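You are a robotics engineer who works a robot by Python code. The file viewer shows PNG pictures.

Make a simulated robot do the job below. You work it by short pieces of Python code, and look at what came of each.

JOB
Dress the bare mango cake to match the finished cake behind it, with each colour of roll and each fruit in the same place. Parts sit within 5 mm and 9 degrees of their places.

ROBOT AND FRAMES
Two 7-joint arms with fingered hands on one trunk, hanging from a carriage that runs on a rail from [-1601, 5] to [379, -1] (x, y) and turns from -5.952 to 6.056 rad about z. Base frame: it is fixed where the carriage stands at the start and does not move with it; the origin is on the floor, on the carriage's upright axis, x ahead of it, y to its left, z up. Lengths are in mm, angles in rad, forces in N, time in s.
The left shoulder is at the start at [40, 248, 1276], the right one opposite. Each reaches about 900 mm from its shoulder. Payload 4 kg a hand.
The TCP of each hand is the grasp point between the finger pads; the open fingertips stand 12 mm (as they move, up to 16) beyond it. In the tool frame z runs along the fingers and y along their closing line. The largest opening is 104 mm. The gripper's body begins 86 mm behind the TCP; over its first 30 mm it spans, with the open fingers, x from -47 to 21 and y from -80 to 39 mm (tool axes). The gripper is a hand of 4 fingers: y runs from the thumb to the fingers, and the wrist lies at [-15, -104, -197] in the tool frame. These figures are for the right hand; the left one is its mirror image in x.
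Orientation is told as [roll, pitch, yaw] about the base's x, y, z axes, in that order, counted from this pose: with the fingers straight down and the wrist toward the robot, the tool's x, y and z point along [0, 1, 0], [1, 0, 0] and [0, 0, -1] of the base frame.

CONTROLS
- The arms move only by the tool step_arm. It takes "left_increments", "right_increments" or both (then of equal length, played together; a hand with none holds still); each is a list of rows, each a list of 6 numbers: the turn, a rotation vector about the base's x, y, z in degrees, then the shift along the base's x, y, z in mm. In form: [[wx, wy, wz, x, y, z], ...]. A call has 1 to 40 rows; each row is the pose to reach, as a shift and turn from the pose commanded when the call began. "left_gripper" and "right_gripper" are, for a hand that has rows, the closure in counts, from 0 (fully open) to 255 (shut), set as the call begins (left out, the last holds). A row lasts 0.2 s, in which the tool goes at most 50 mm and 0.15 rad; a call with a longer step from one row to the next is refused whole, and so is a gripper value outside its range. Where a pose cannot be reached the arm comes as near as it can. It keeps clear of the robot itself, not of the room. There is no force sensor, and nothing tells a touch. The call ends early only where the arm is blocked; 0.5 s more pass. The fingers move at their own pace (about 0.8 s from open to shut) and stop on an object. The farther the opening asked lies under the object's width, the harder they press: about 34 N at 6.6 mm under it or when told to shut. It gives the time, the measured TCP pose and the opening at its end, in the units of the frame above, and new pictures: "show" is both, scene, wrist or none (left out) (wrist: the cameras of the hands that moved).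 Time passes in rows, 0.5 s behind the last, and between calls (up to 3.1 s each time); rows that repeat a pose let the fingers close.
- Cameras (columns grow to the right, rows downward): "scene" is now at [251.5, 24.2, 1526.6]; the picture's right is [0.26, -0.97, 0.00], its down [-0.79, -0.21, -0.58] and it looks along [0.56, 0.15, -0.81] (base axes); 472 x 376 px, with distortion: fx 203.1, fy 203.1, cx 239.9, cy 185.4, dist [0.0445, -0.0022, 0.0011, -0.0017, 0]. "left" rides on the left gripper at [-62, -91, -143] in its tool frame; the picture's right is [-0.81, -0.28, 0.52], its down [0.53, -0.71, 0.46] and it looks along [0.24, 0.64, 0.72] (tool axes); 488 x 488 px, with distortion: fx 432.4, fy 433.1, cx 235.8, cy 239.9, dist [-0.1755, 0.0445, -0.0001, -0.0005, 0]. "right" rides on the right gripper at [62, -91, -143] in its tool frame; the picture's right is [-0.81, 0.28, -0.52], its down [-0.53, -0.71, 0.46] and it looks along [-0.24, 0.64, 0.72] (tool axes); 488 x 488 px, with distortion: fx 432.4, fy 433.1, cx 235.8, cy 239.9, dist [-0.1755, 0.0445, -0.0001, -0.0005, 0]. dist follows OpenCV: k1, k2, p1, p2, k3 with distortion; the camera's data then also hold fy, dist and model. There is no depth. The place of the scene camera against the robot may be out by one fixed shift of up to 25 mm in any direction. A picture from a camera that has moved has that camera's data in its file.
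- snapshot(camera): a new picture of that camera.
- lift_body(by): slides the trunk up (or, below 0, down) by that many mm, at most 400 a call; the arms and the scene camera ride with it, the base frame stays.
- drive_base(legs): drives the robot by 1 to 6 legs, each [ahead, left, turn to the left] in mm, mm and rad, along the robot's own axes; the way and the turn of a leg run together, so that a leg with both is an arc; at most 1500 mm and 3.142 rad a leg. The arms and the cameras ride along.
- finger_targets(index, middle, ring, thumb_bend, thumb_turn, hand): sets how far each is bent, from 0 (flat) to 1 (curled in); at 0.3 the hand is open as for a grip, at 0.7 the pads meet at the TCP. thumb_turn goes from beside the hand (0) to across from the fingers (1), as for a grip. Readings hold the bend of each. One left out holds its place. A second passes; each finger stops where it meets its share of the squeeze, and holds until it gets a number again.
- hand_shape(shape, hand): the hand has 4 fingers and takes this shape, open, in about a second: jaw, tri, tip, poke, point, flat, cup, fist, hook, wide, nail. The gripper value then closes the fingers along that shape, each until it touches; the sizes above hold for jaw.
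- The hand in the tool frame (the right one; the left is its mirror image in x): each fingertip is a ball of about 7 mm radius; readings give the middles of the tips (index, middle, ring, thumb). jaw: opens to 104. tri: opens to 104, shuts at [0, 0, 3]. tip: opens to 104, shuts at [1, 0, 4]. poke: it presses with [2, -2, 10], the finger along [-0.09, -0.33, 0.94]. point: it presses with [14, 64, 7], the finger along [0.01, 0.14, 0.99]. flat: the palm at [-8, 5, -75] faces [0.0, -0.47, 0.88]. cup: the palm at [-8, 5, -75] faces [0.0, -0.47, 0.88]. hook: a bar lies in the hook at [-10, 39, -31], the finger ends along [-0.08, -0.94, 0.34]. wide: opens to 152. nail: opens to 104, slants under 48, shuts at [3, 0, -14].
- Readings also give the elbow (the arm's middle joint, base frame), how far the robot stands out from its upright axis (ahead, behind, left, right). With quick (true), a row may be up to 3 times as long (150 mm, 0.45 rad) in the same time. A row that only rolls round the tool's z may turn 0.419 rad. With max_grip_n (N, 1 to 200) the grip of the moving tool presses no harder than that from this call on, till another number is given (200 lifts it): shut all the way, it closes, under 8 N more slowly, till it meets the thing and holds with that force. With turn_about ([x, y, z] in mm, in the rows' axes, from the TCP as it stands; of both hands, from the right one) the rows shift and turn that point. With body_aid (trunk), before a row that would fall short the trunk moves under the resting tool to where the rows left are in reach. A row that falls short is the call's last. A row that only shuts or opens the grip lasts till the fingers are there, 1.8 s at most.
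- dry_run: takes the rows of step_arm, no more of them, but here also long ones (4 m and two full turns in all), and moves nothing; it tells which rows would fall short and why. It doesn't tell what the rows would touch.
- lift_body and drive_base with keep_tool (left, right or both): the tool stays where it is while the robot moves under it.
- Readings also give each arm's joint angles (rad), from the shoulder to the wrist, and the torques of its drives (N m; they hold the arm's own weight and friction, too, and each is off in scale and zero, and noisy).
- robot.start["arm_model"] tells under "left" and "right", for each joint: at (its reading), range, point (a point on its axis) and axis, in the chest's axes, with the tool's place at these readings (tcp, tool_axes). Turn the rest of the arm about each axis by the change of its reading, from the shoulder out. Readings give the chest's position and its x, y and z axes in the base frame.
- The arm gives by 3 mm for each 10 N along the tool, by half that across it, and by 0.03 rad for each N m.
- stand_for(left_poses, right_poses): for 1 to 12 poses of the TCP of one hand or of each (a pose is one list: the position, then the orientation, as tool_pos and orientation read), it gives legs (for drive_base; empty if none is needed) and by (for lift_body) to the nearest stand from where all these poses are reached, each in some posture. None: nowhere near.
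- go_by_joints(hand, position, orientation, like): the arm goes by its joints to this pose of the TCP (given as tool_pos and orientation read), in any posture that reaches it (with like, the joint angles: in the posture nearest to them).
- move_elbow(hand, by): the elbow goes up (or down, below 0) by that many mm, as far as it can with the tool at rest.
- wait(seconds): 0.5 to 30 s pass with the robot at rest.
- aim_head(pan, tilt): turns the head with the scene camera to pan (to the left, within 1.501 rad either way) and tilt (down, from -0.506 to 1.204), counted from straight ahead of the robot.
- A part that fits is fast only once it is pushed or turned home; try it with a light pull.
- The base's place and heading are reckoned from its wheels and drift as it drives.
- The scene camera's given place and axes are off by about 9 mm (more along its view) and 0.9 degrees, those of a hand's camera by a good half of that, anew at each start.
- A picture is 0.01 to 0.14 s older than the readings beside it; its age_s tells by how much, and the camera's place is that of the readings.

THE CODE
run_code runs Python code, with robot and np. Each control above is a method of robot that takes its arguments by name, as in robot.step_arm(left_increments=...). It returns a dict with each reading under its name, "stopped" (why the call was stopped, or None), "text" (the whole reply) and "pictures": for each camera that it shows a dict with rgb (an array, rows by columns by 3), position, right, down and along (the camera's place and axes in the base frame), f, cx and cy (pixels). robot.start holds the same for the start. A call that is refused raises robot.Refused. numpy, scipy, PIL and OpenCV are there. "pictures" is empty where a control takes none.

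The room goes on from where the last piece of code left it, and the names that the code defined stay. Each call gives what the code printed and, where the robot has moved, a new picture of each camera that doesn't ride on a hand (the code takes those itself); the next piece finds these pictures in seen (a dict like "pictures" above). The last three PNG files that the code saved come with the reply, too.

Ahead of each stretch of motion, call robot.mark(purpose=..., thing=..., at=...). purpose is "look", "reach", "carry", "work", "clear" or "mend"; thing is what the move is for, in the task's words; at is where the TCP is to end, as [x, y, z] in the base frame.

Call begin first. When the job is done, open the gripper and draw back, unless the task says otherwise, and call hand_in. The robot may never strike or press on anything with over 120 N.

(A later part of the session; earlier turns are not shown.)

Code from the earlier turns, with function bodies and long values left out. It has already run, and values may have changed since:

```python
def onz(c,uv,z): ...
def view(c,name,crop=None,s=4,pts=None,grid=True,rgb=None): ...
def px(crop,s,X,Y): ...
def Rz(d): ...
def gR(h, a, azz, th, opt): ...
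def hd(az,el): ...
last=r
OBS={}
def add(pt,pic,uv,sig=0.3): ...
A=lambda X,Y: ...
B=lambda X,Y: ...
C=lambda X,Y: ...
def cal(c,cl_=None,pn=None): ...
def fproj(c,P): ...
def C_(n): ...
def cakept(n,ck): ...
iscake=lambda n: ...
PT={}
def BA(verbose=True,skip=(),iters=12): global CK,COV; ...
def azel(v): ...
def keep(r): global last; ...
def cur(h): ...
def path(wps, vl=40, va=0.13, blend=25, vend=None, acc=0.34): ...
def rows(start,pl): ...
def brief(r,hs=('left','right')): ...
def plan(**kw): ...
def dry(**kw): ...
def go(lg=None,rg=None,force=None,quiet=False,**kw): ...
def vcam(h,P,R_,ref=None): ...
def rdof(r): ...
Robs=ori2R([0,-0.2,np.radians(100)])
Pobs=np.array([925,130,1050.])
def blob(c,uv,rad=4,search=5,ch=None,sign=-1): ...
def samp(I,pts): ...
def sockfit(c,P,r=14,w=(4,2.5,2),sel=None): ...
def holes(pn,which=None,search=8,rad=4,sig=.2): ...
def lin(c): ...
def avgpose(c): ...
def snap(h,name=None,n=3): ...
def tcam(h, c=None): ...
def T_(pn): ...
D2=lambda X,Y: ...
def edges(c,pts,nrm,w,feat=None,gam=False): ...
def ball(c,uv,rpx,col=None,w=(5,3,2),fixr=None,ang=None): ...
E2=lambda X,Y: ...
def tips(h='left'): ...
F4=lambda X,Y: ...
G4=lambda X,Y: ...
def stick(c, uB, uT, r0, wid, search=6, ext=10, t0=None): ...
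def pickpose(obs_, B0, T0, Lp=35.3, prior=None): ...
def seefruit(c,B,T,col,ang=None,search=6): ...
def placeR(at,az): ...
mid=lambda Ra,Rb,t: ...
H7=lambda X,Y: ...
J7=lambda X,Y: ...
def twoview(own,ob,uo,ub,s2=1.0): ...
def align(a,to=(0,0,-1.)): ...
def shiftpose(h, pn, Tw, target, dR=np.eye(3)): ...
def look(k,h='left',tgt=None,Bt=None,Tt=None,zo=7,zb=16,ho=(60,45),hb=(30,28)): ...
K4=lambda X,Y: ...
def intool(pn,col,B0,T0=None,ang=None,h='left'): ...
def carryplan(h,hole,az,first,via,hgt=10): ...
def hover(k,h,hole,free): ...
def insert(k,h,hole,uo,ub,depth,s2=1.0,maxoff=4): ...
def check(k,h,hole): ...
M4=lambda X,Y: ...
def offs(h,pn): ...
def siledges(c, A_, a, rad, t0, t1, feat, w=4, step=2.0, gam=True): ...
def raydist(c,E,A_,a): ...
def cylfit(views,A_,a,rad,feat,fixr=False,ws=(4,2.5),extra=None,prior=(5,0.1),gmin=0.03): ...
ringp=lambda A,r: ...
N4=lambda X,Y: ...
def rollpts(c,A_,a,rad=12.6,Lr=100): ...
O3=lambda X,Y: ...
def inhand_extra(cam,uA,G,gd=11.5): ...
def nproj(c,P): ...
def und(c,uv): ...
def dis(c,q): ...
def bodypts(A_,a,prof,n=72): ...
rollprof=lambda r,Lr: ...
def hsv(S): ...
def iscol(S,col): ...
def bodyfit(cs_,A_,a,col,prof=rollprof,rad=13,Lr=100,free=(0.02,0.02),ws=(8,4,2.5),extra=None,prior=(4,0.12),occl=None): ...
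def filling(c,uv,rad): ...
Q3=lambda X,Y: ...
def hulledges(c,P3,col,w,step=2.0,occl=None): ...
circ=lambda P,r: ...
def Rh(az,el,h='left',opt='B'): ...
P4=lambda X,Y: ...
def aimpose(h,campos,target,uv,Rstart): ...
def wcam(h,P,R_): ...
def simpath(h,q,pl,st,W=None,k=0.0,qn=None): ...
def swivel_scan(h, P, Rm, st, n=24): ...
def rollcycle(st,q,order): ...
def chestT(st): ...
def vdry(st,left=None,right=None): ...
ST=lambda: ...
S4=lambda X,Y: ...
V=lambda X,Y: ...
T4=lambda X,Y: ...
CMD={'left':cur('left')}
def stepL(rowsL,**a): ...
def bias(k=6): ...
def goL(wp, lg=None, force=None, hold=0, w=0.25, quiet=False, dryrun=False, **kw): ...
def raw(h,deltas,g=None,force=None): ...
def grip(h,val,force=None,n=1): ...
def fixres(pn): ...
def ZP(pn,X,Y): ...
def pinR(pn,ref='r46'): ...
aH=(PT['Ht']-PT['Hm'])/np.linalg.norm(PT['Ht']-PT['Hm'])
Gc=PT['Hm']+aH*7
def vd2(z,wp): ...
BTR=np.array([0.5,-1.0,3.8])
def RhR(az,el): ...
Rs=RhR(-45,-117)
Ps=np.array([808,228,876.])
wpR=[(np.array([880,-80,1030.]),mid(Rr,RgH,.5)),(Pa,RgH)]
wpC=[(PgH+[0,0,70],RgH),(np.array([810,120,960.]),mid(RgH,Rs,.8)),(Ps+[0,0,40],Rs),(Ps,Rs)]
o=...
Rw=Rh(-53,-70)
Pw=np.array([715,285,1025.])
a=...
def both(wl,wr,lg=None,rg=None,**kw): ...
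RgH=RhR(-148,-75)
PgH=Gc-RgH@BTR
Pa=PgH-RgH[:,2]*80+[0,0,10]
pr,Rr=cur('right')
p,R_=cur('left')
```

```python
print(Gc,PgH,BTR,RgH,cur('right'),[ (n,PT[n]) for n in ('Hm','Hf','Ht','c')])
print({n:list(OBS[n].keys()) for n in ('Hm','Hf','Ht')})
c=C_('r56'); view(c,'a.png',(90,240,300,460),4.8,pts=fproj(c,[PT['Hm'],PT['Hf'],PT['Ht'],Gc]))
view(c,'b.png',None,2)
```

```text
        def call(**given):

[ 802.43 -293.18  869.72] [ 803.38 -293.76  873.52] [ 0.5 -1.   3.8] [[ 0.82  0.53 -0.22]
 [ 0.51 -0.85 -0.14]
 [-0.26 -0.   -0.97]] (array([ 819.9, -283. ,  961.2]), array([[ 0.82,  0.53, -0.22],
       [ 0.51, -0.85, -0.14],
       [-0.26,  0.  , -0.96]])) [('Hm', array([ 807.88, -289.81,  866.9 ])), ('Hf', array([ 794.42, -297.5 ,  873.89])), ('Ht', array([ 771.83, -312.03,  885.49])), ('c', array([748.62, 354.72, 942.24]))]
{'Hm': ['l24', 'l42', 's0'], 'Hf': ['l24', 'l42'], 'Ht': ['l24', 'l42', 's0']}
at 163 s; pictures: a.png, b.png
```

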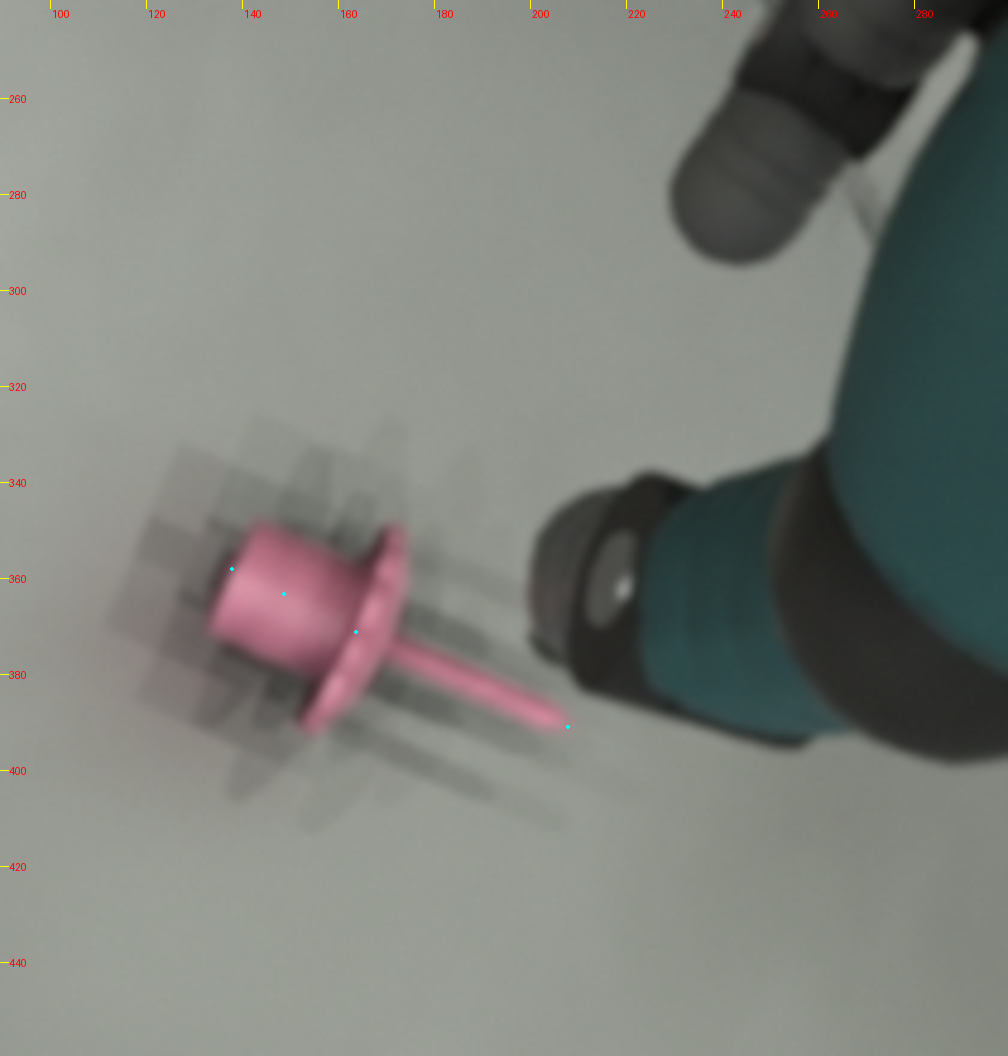

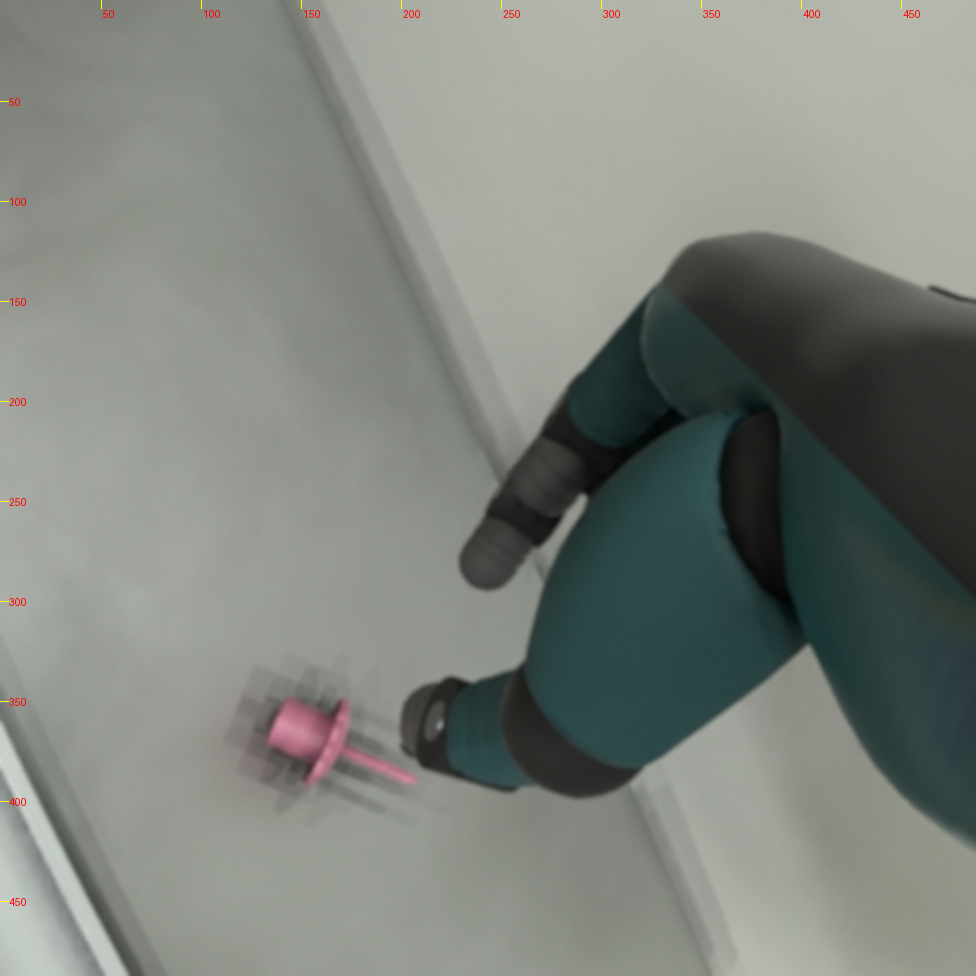

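```python
cr_=(90,240,300,460)
add('Ht','r56',px(cr_,4.8,568,724),0.6); add('Hm','r56',px(cr_,4.8,237,578),0.7); add('Hf','r56',px(cr_,4.8,355,630),0.7)
BA(False)
aH=PT['Ht']-PT['Hm']; print(np.linalg.norm(aH),azel(aH),PT['Hm'],PT['Hf'],PT['Ht']); aH/=np.linalg.norm(aH)
Gc=PT['Hm']+6.5*aH; PgH=Gc-RgH@BTR; print(Gc,PgH,offs('right','r56')[0])
print(last['right_fingertips'])
robot.mark(purpose='reach',thing='pink candle holder',at=[float(v) for v in PgH])
Pn=PgH+[0,0,0.6]
go(right=[(Pn,RgH)],vl=30,vend=0.12)
snap('right','r57'); c=C_('r57'); print(T_('r57')[0]-PgH, tips('right'))
view(c,'a.png',(120,210,340,430),4.5,pts=fproj(c,[PT['Hm'],PT['Hf'],PT['Ht'],Gc,T_('r57')[0]+T_('r57')[1]@BTR]))
```

```text
45.43676092862226 [-146.6, 23.2, 45.4] [ 806.95 -289.32  867.44] [ 794.67 -297.61  873.7 ] [ 772.07 -312.3   885.32]
[ 801.96 -292.61  870.  ] [ 802.91 -293.19  873.8 ] [-0.99 -0.41  0.18]
[[-0.3, 19.8, 3.8], [-9.2, -3.9, -47.0], [-25.0, -6.9, -55.9], [-0.3, -22.5, 3.2]]
right [ 804.6 -292.9  873.6] [-0.26, -0.005, -1.017] w 25.8 elbow [460.0, -335.9, 1062.4] q [-0.063, 0.325, -0.283, 1.824, -0.396, -1.794, 1.283]
t 164.6 chest z 1376.2 stopped None
 err right [ 1.69  0.29 -0.8 ] [-0.19 -0.24 -0.27] None
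 note: ["right joints allow a turn about the tool's z of: [0.873, -4.712]"]
[ 2.31 -0.15  0.  ] [[ 813.95 -310.42  870.1 ]
 [ 805.14 -287.7   921.37]
 [ 792.49 -291.92  934.01]
 [ 791.83 -274.36  870.47]]
at 165 s; pictures: scene, a.png
```

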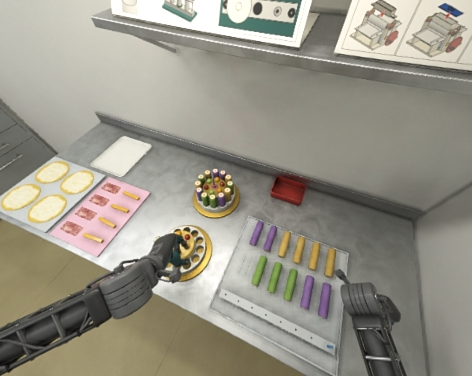

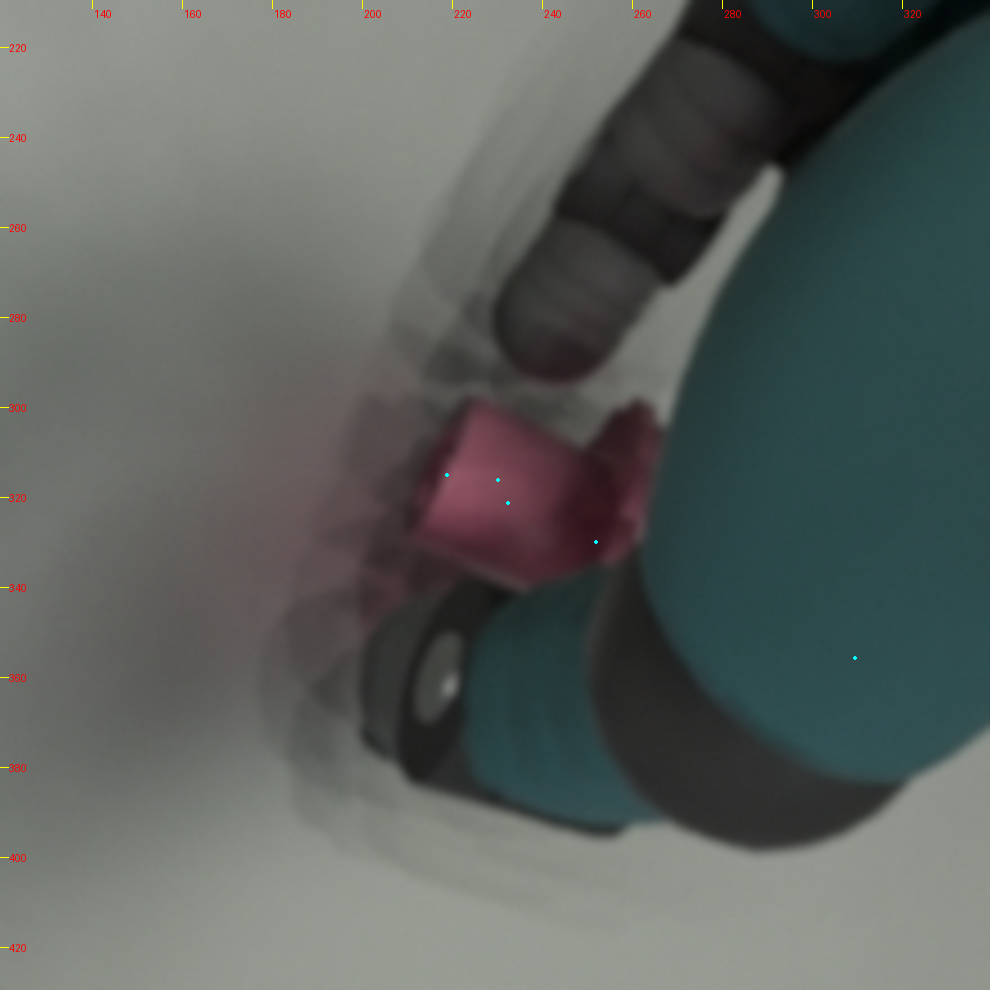

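```python
r=keep(robot.step_arm(right_increments=[[0,0,0,-1.9,-0.2,0]]*2,right_gripper=255,max_grip_n=6)); brief(r,['right']); print(r['right_fingertips'])
snap('right','r58'); c=C_('r58'); print(T_('r58')[0]-PgH, tips('right'))
view(c,'a.png',(120,210,340,430),4.5,pts=fproj(c,[PT['Hm'],PT['Hf'],PT['Ht'],Gc,T_('r58')[0]+T_('r58')[1]@BTR]))
```

```text
right [ 802.9 -294.5  873.3] [-0.26, -0.005, -1.017] w 8.6 elbow [458.1, -337.4, 1063.8] q [-0.07, 0.326, -0.281, 1.831, -0.396, -1.794, 1.283]
t 165.5 chest z 1376.2 stopped None
[[0.7, 12.2, 3.5], [-9.2, -3.9, -47.0], [-25.0, -6.9, -55.9], [0.7, -14.2, 2.8]]
[ 0.21 -0.72  0.13] [[ 809.14 -305.01  869.8 ]
 [ 803.44 -289.3   921.07]
 [ 790.79 -293.52  933.71]
 [ 795.4  -282.46  870.34]]
at 165 s; pictures: scene, a.png
```

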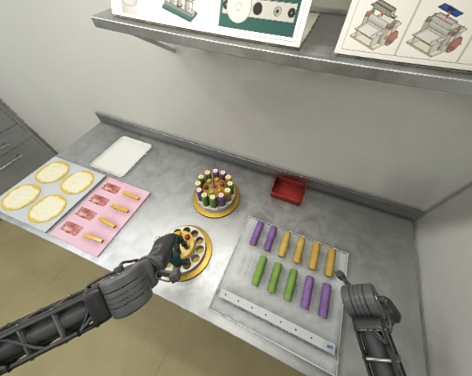

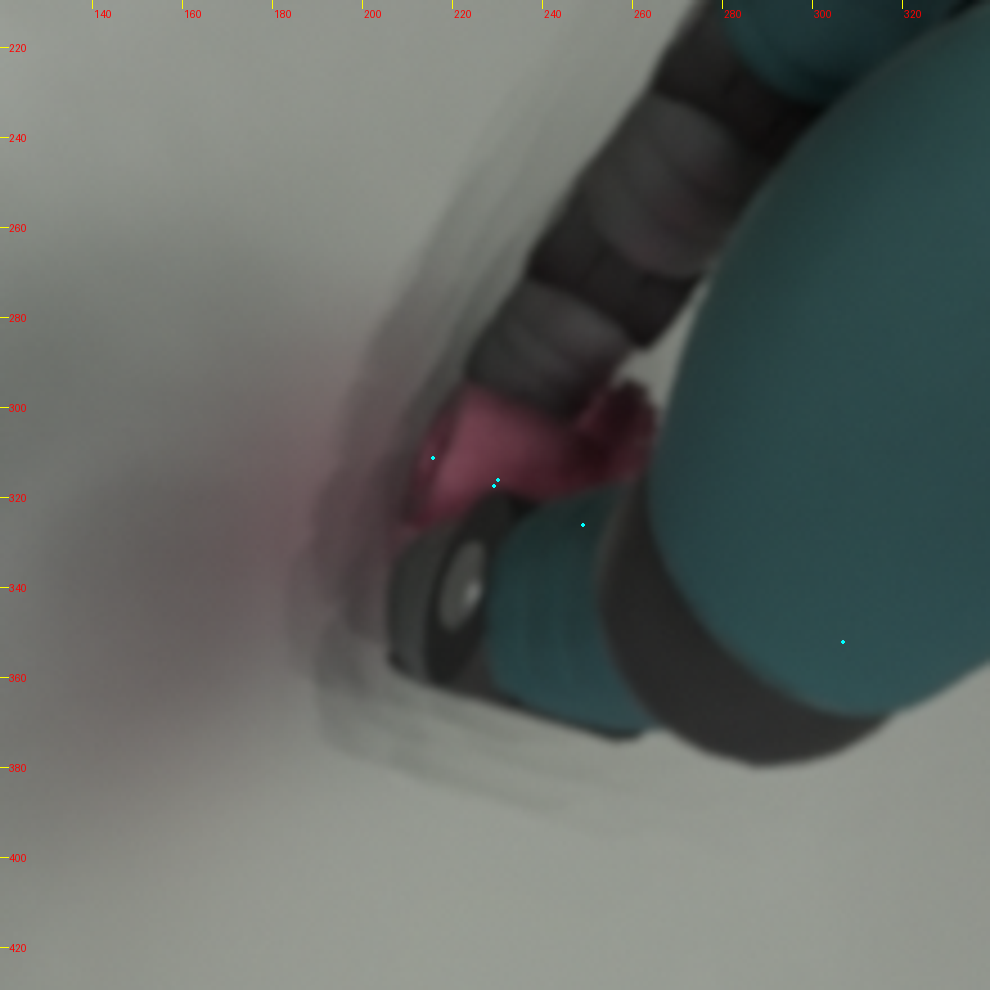

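```python
p,R_=T_('r58'); Ht_={n:R_.T@(PT[n]-p) for n in('Hm','Hf','Ht')}; print(Ht_)
atH=Ht_['Ht']-Ht_['Hm']; atH/=np.linalg.norm(atH)
Rs=RhR(-46,-122); a_=Rs@atH; print(azel(a_))
Hf_s=np.array([814,222,861.2+13*np.cos(np.radians(23.5))+0.6]); Ps=Hf_s-Rs@Ht_['Hf']; print(Ps,Ps+Rs@Ht_['Ht'],Ps+Rs@Ht_['Hm'])
p0,R0_=cur('right')
wpH=[(p0+[0,0,25],R0_),(p0+[5,40,95],mid(R0_,Rs,0.08)),(np.array([835,-20,985.]),mid(R0_,Rs,0.55)),(Ps+[8,-25,75],mid(R0_,Rs,0.95)),(Ps+[0,0,14],Rs)]
dry(right=wpH,vend=0.15)
pl=path([cur('right')]+wpH,vend=0.15); sim=simpath('right',last['right_joint angles'],pl,ST())
for (q,e,er),(P,_) in list(zip(sim,pl))[::3]+[(sim[-1],pl[-1])]: print(P,q,e,round(er,1))
print(fproj(wcam('left',*cur('left')),[Hf_s,Ps+Rs@Ht_['Ht']]))
```

```text
{'Hm': array([ 7.14, -1.9 ,  4.82]), 'Hf': array([-8.77, -1.31,  2.56]), 'Ht': array([-37.8 ,  -0.68,  -1.77])}
[-44.3, -23.7, 1.0]
[810.72 227.29 880.54] [833.14 203.08 862.01] [803.36 232.16 880.24]
21 rows: every row is in reach
right fingertips at the last pose, as now bent (base frame): [[816.0, 239.0, 892.0], [830.0, 202.0, 930.0], [841.0, 187.0, 929.0], [799.0, 220.0, 893.0]]
[ 802.98 -293.9   886.66] [-0.06  0.33 -0.28  1.86 -0.39 -1.82  1.26] [ 459.98 -337.34 1065.44] 0.0
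[ 809.68 -239.05  969.06] [-0.    0.33 -0.31  2.09 -0.31 -1.95  1.09] [ 478.16 -333.39 1066.06] 0.0
[ 821.23 -139.16  976.51] [ 0.04  0.27 -0.4   2.11 -0.16 -1.8   0.97] [ 488.48 -310.33 1061.62] 0.0
[832.75 -39.25 983.6 ] [ 0.12  0.2  -0.48  2.04  0.03 -1.62  0.81] [ 508.42 -283.64 1060.74] 0.0
[828.42  69.8  973.1 ] [ 0.19  0.11 -0.56  1.87  0.23 -1.38  0.62] [ 525.91 -251.28 1062.47] 0.0
[820.53 177.35 958.78] [ 0.3  -0.   -0.64  1.58  0.49 -1.14  0.34] [ 555.74 -207.49 1074.16] 0.0
[812.85 220.62 910.81] [ 0.35 -0.07 -0.68  1.31  0.66 -0.96  0.1 ] [ 565.65 -182.94 1082.05] 0.0
[810.72 227.29 894.54] [ 0.36 -0.09 -0.68  1.23  0.7  -0.91  0.03] [ 567.33 -177.09 1084.01] 0.0
[[397.18 315.42]
 [423.41 306.01]]
at 165 s; pictures: scene
```

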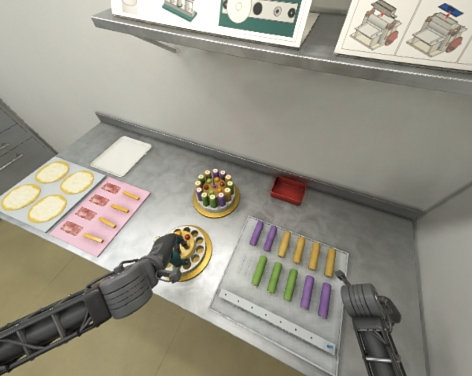

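```python
robot.mark(purpose='carry',thing='pink candle holder (to a spot where the left hand can take it spike-down)',at=[float(v) for v in Ps])
go(right=wpH,vend=0.15)
look(59)
p,R_=T_('r59'); W=[p+R_@Ht_[n] for n in('Hm','Hf','Ht')]; print(W)
c=C_('l59'); view(c,'a.png',(330,230,480,380),6.5,pts=fproj(c,W))
c=C_('r59'); view(c,'b.png',None,2,pts=fproj(c,W))
```

```text
right [810.3 226.6 895.1] [0.556, 0.004, 0.769] w 8.8 elbow [610.5, -212.1, 1097.6] q [0.504, 0.044, -0.944, 1.237, 0.852, -0.789, 0.209]
t 170.2 chest z 1376.2 stopped None
 err right [-0.42 -0.69  0.56] [-0.26  0.07  0.06] None
 note: ["right joints allow a turn about the tool's z of: [1.047, -1.047]"]
[array([803.04, 231.88, 894.98]), array([813.68, 221.72, 888.49]), array([832.83, 202.78, 876.82])]
at 170 s; pictures: scene, a.png, b.png
```

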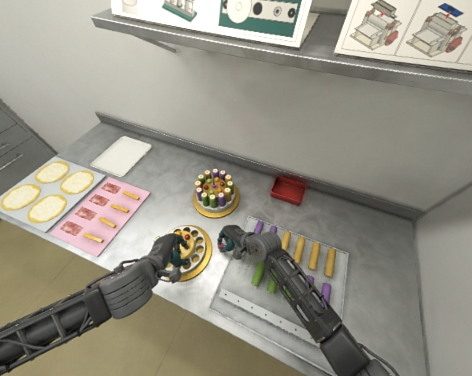

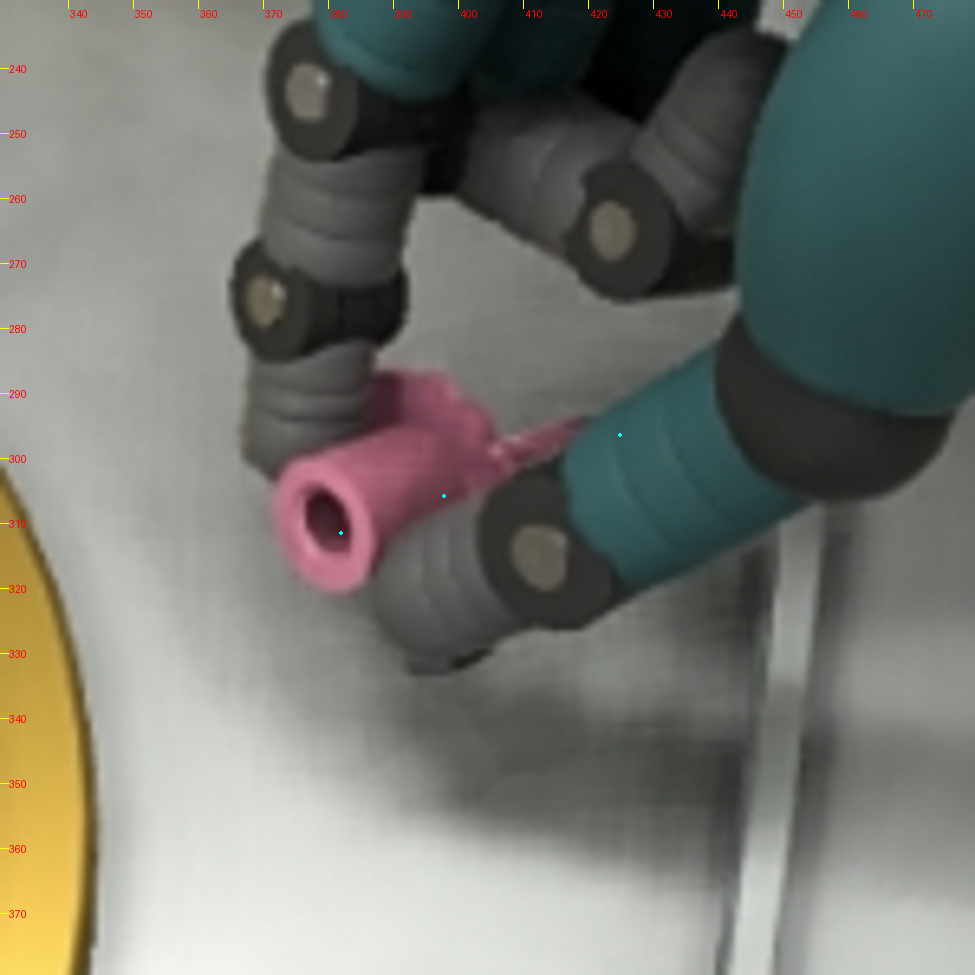

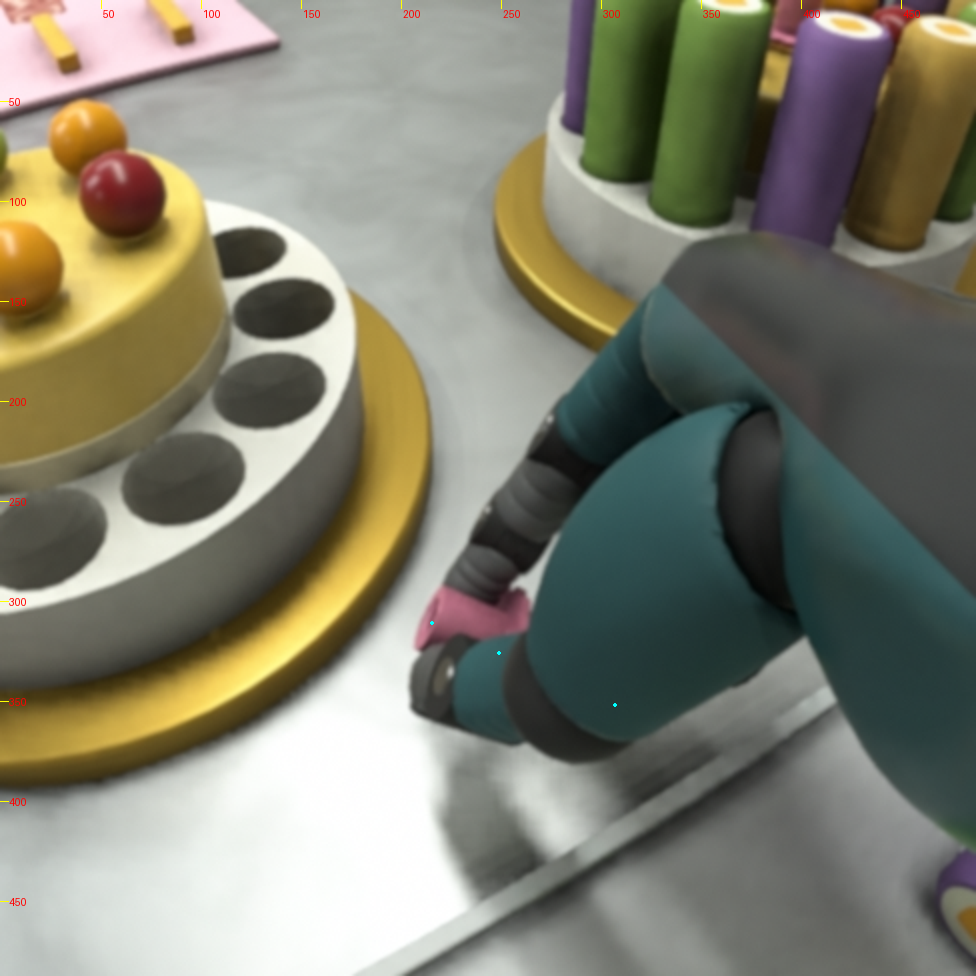

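```python
r=keep(robot.step_arm(right_increments=[[0,0,0,0,0,-z] for z in(5,10,13,14.3)])); brief(r,['right'])
look(60)
p,R_=T_('r60'); W=[p+R_@Ht_[n] for n in('Hm','Hf','Ht')]; print(W)
c=C_('l60'); view(c,'a.png',(330,230,480,380),6.5,pts=fproj(c,W))
c=C_('r60'); view(c,'b.png',(150,220,330,400),5,pts=fproj(c,W))
```

```text
right [809.6 226.7 880.2] [0.56, 0.004, 0.777] w 8.8 elbow [607.4, -205.8, 1101.0] q [0.503, 0.028, -0.948, 1.178, 0.881, -0.759, 0.157]
t 171.2 chest z 1376.2 stopped None
[array([802.4 , 232.73, 879.91]), array([813.1 , 222.65, 873.36]), array([832.37, 203.89, 861.6 ])]
at 171 s; pictures: scene, a.png, b.png
```

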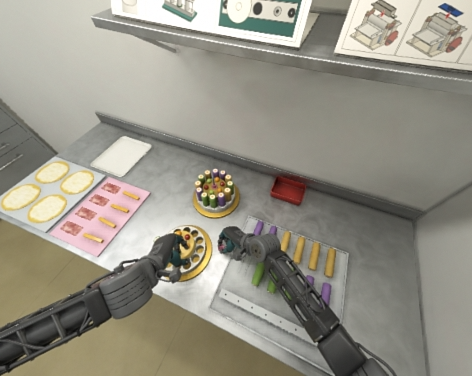

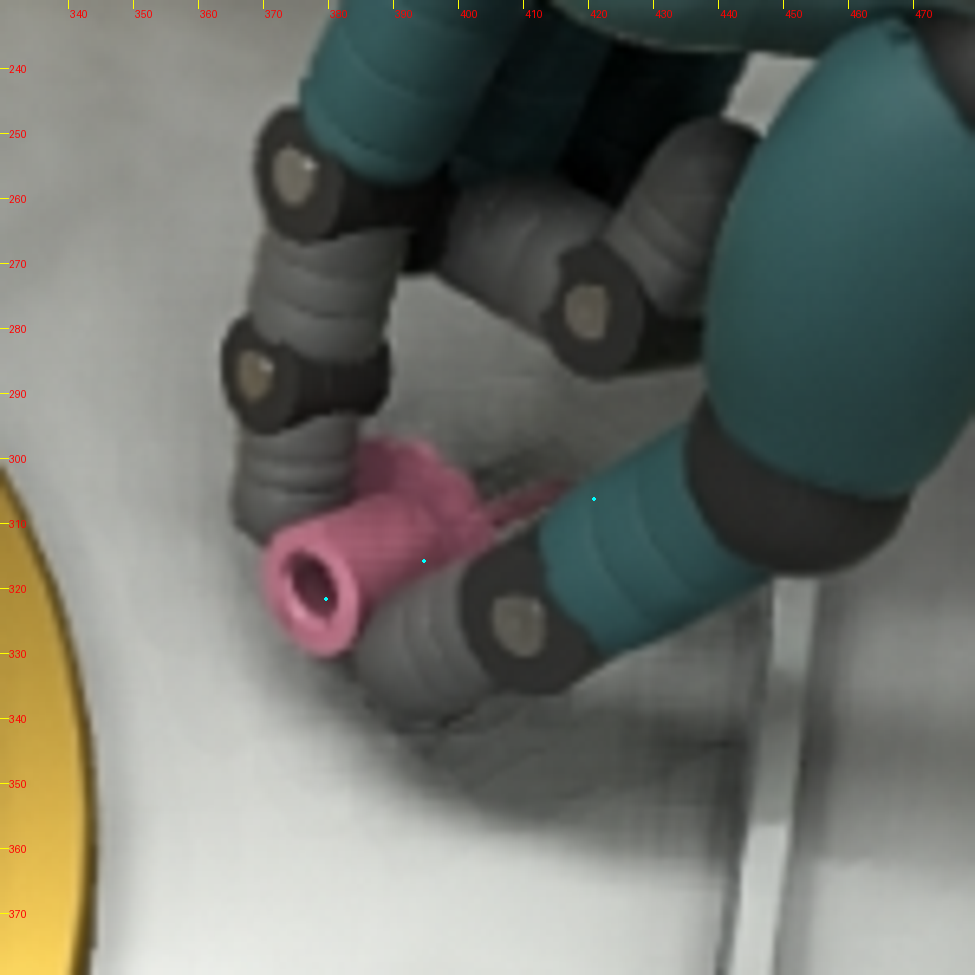

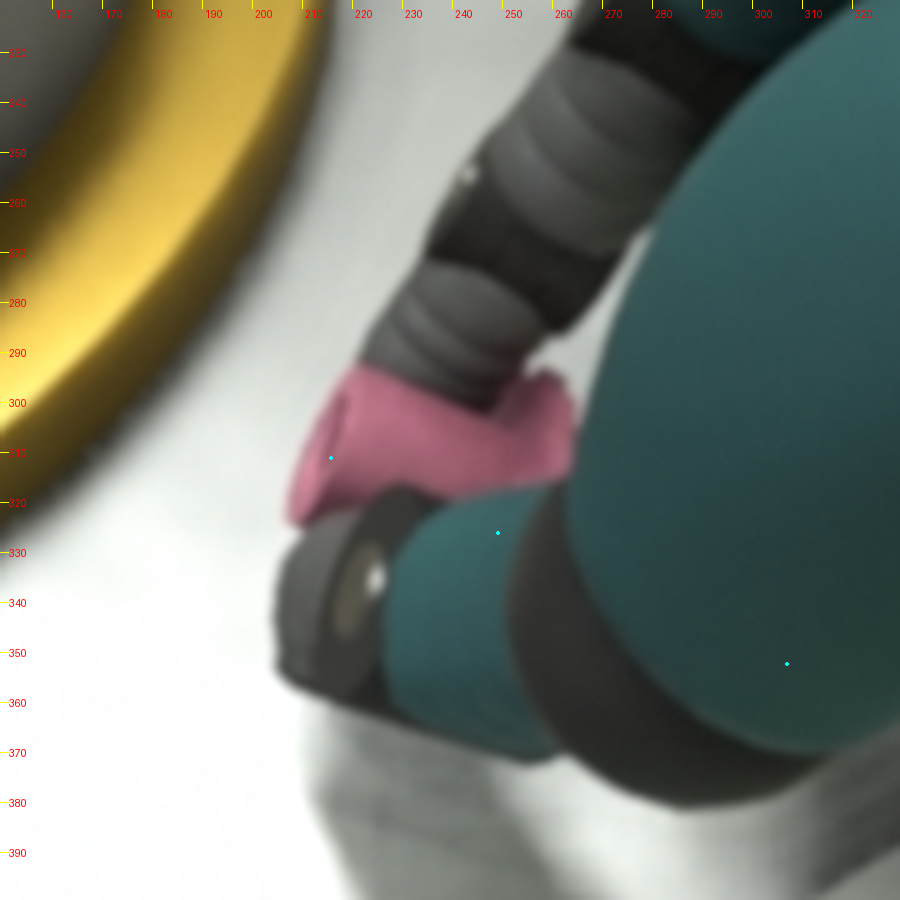

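```python
robot.mark(purpose='clear',thing='pink candle holder',at=[925,130,1050])
r=keep(robot.step_arm(right_increments=[[0]*6],right_gripper=182)); print(r['right_width'],r['t'])
look(61)
c=C_('l61'); view(c,'a.png',(330,230,480,380),6.5,pts=fproj(c,W))
c=C_('r61'); view(c,'b.png',(150,220,330,400),5,pts=fproj(c,W))
```

```text
28.1 172.7
at 173 s; pictures: scene, a.png, b.png
```

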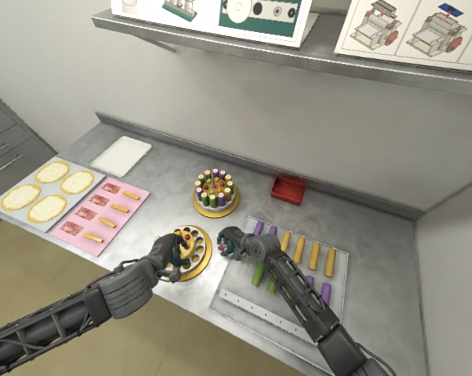

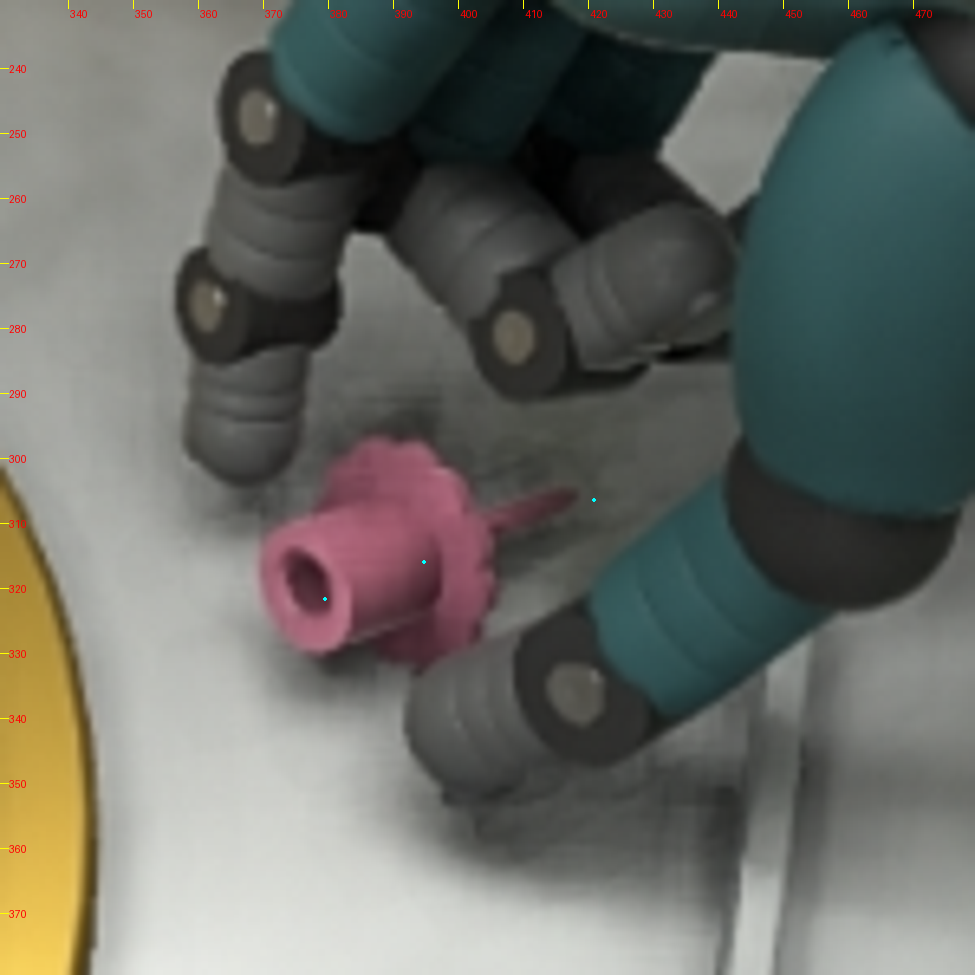

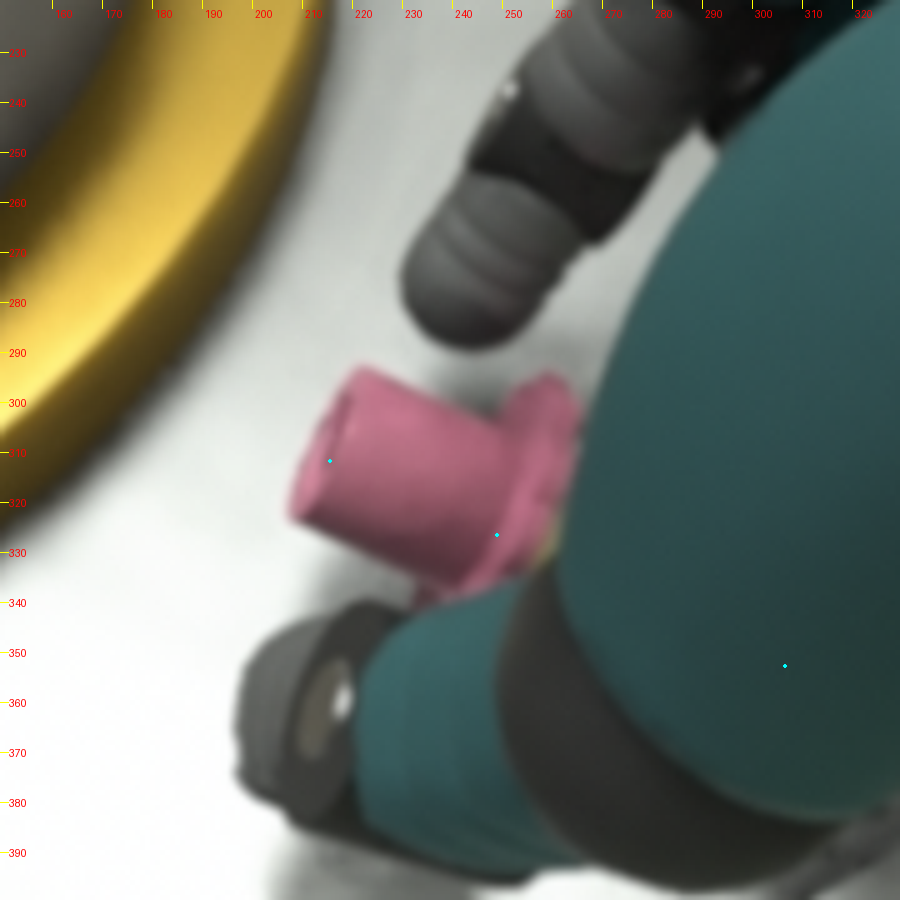

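```python
c=C_('l61'); view(c,'a.png',None,2,pts=fproj(c,[PT[n] for n in ['c']+['s%d'%j for j in range(12)]]))
c=C_('r61'); view(c,'b.png',None,2,pts=fproj(c,[PT[n] for n in ['c']+['s%d'%j for j in range(12)]]))
print({n:list(OBS[n].keys())[-6:] for n in OBS if n.startswith('s')})
```

```text
{'s9': ['l0', 'l2', 'r2', 'r40', 'r41'], 's8': ['l0', 'l2', 'r2', 'r40', 'r41'], 's7': ['l0', 'r2', 'r40', 'r41'], 's6': ['l0', 's0', 'l28'], 's5': ['l0', 's0'], 's4': ['l0'], 's10': ['l2', 'r2', 'r40', 'r41'], 's11': ['r2', 'r40', 'r41'], 's0': ['r2', 'r40', 'r41']}
at 173 s; pictures: a.png, b.png
```

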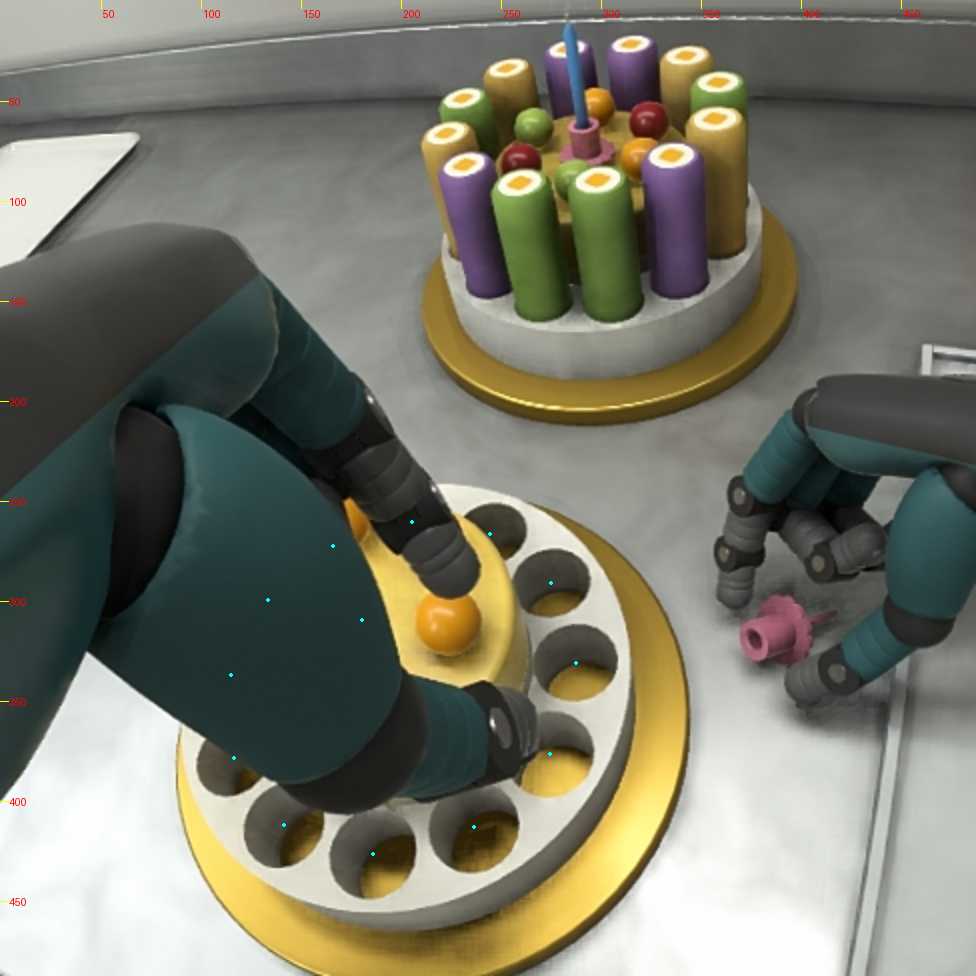

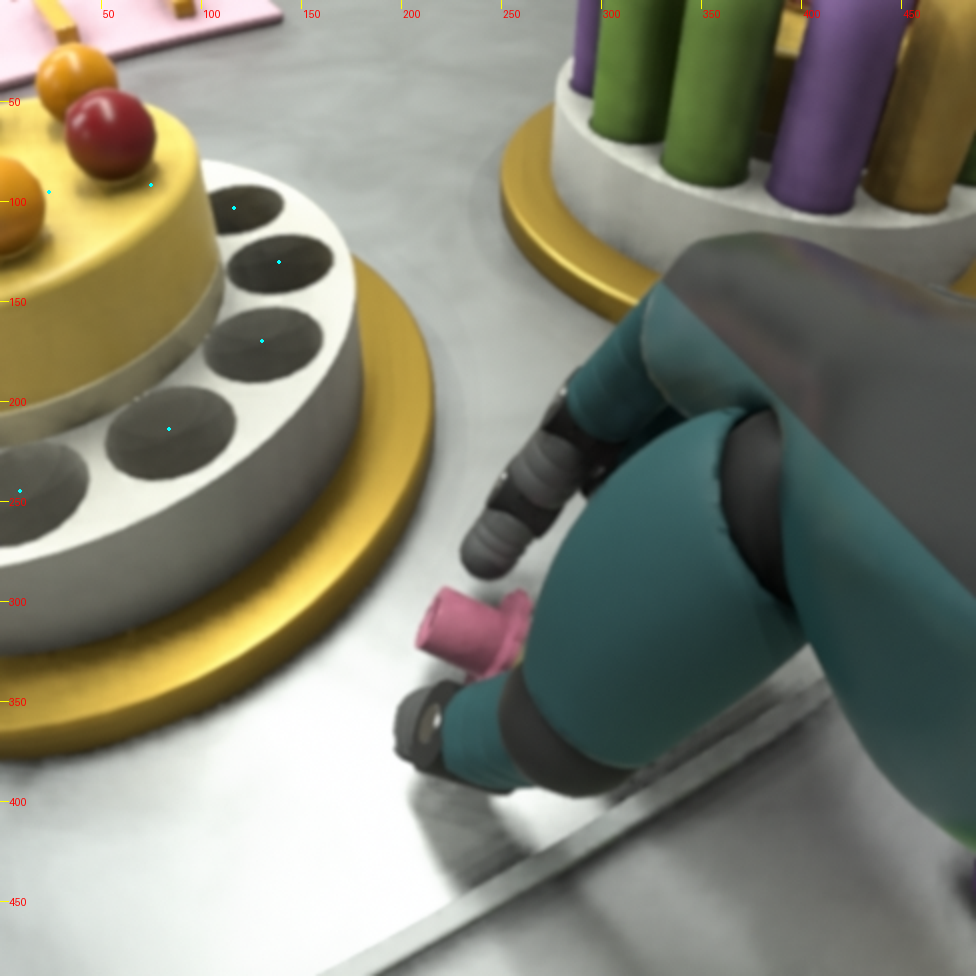

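```python
def regsock(pn,names,sig=0.3,minn=30):
    for n in names:
        try: u,r_,k,E=sockfit(C_(pn),PT[n],14.7)
        except Exception as e: print(n,e); continue
        d=u-fproj(C_(pn),PT[n])[0]; ok=k>=minn and abs(r_-14.7)<0.6
        print(pn,n,d,round(r_,2),k,ok)
        if ok: add(n,pn,u,sig)
regsock('l61',['s5','s6','s7','s8','s9','s10']); regsock('r61',['s9','s10','s11'])
BA(1)
cA=(330,230,480,380); cB=(150,220,330,400)
Hm2,e=twoview('l61','r61',px(cA,6.5,306,582),px(cB,5,326,444)); print(Hm2,e)
Ht2=onz(C_('l61'),px(cA,6.5,577,493),862.2)[0] if np.ndim(onz(C_('l61'),px(cA,6.5,577,493),862.2))>1 else onz(C_('l61'),px(cA,6.5,577,493),862.2); print(Ht2,azel(Ht2-Hm2))
aH=(Ht2-Hm2)/np.linalg.norm(Ht2-Hm2)
def circ3(P,a,r,n=24):
    u=np.cross(a,[0.3,0.1,1]); u/=np.linalg.norm(u); v=np.cross(a,u); t=np.linspace(0,2*np.pi,n,endpoint=False); return P+r*(np.cos(t)[:,None]*u+np.sin(t)[:,None]*v)
pts=np.vstack([circ3(Hm2,aH,6.3),circ3(Hm2,aH,3),circ3(Hm2+15*aH,aH,12),Ht2])
c=C_('l61'); view(c,'a.png',(355,285,430,345),13,pts=fproj(c,pts))
c=C_('r61'); view(c,'b.png',(195,280,280,350),11,pts=fproj(c,pts))
```

```text
l61 s5 [-0.39 -0.42] 14.89 54 True
l61 s6 [-0.36 -0.32] 14.92 58 True
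l61 s7 [-0.31 -0.36] 14.93 55 True
l61 s8 [-0.23 -0.44] 14.96 51 True
l61 s9 [-0.18 -0.42] 14.92 67 True
l61 s10 [-0.2  -0.36] 14.93 68 True
r61 s9 [0.96 1.  ] 14.86 61 True
r61 s10 [0.91 0.84] 14.86 65 True
r61 s11 [0.77 0.64] 14.84 71 True
left [ 0.8   2.48  2.34  0.21 -0.1  -0.19] sd [0.24 0.21 0.28 0.04 0.04 0.04]
right [ 1.35  2.54 -4.88  0.03 -0.04  0.36] sd [0.48 0.48 0.45 0.06 0.07 0.05]
cake [748.67 354.67  32.41 942.24  33.98 904.21  66.1 ] sd [0.29 0.28 0.06 0.23 0.04 0.25 0.08] chi2 223 dof 610 stand [-0.33  0.72 -0.04]
l61 n 6 rms 0.06 pn [-0.05 -0.14 -0.19 -0.02  0.01  0.  ] []
r61 n 3 rms 0.07 pn [-0.11  0.25  0.18  0.02  0.01  0.01] []
[802.84 234.75 880.48] [ 0.16  0.88  0.28 -0.44]
[832.27 205.82 862.2 ] [-44.5, -23.9, 45.1]
at 173 s; pictures: a.png, b.png
```

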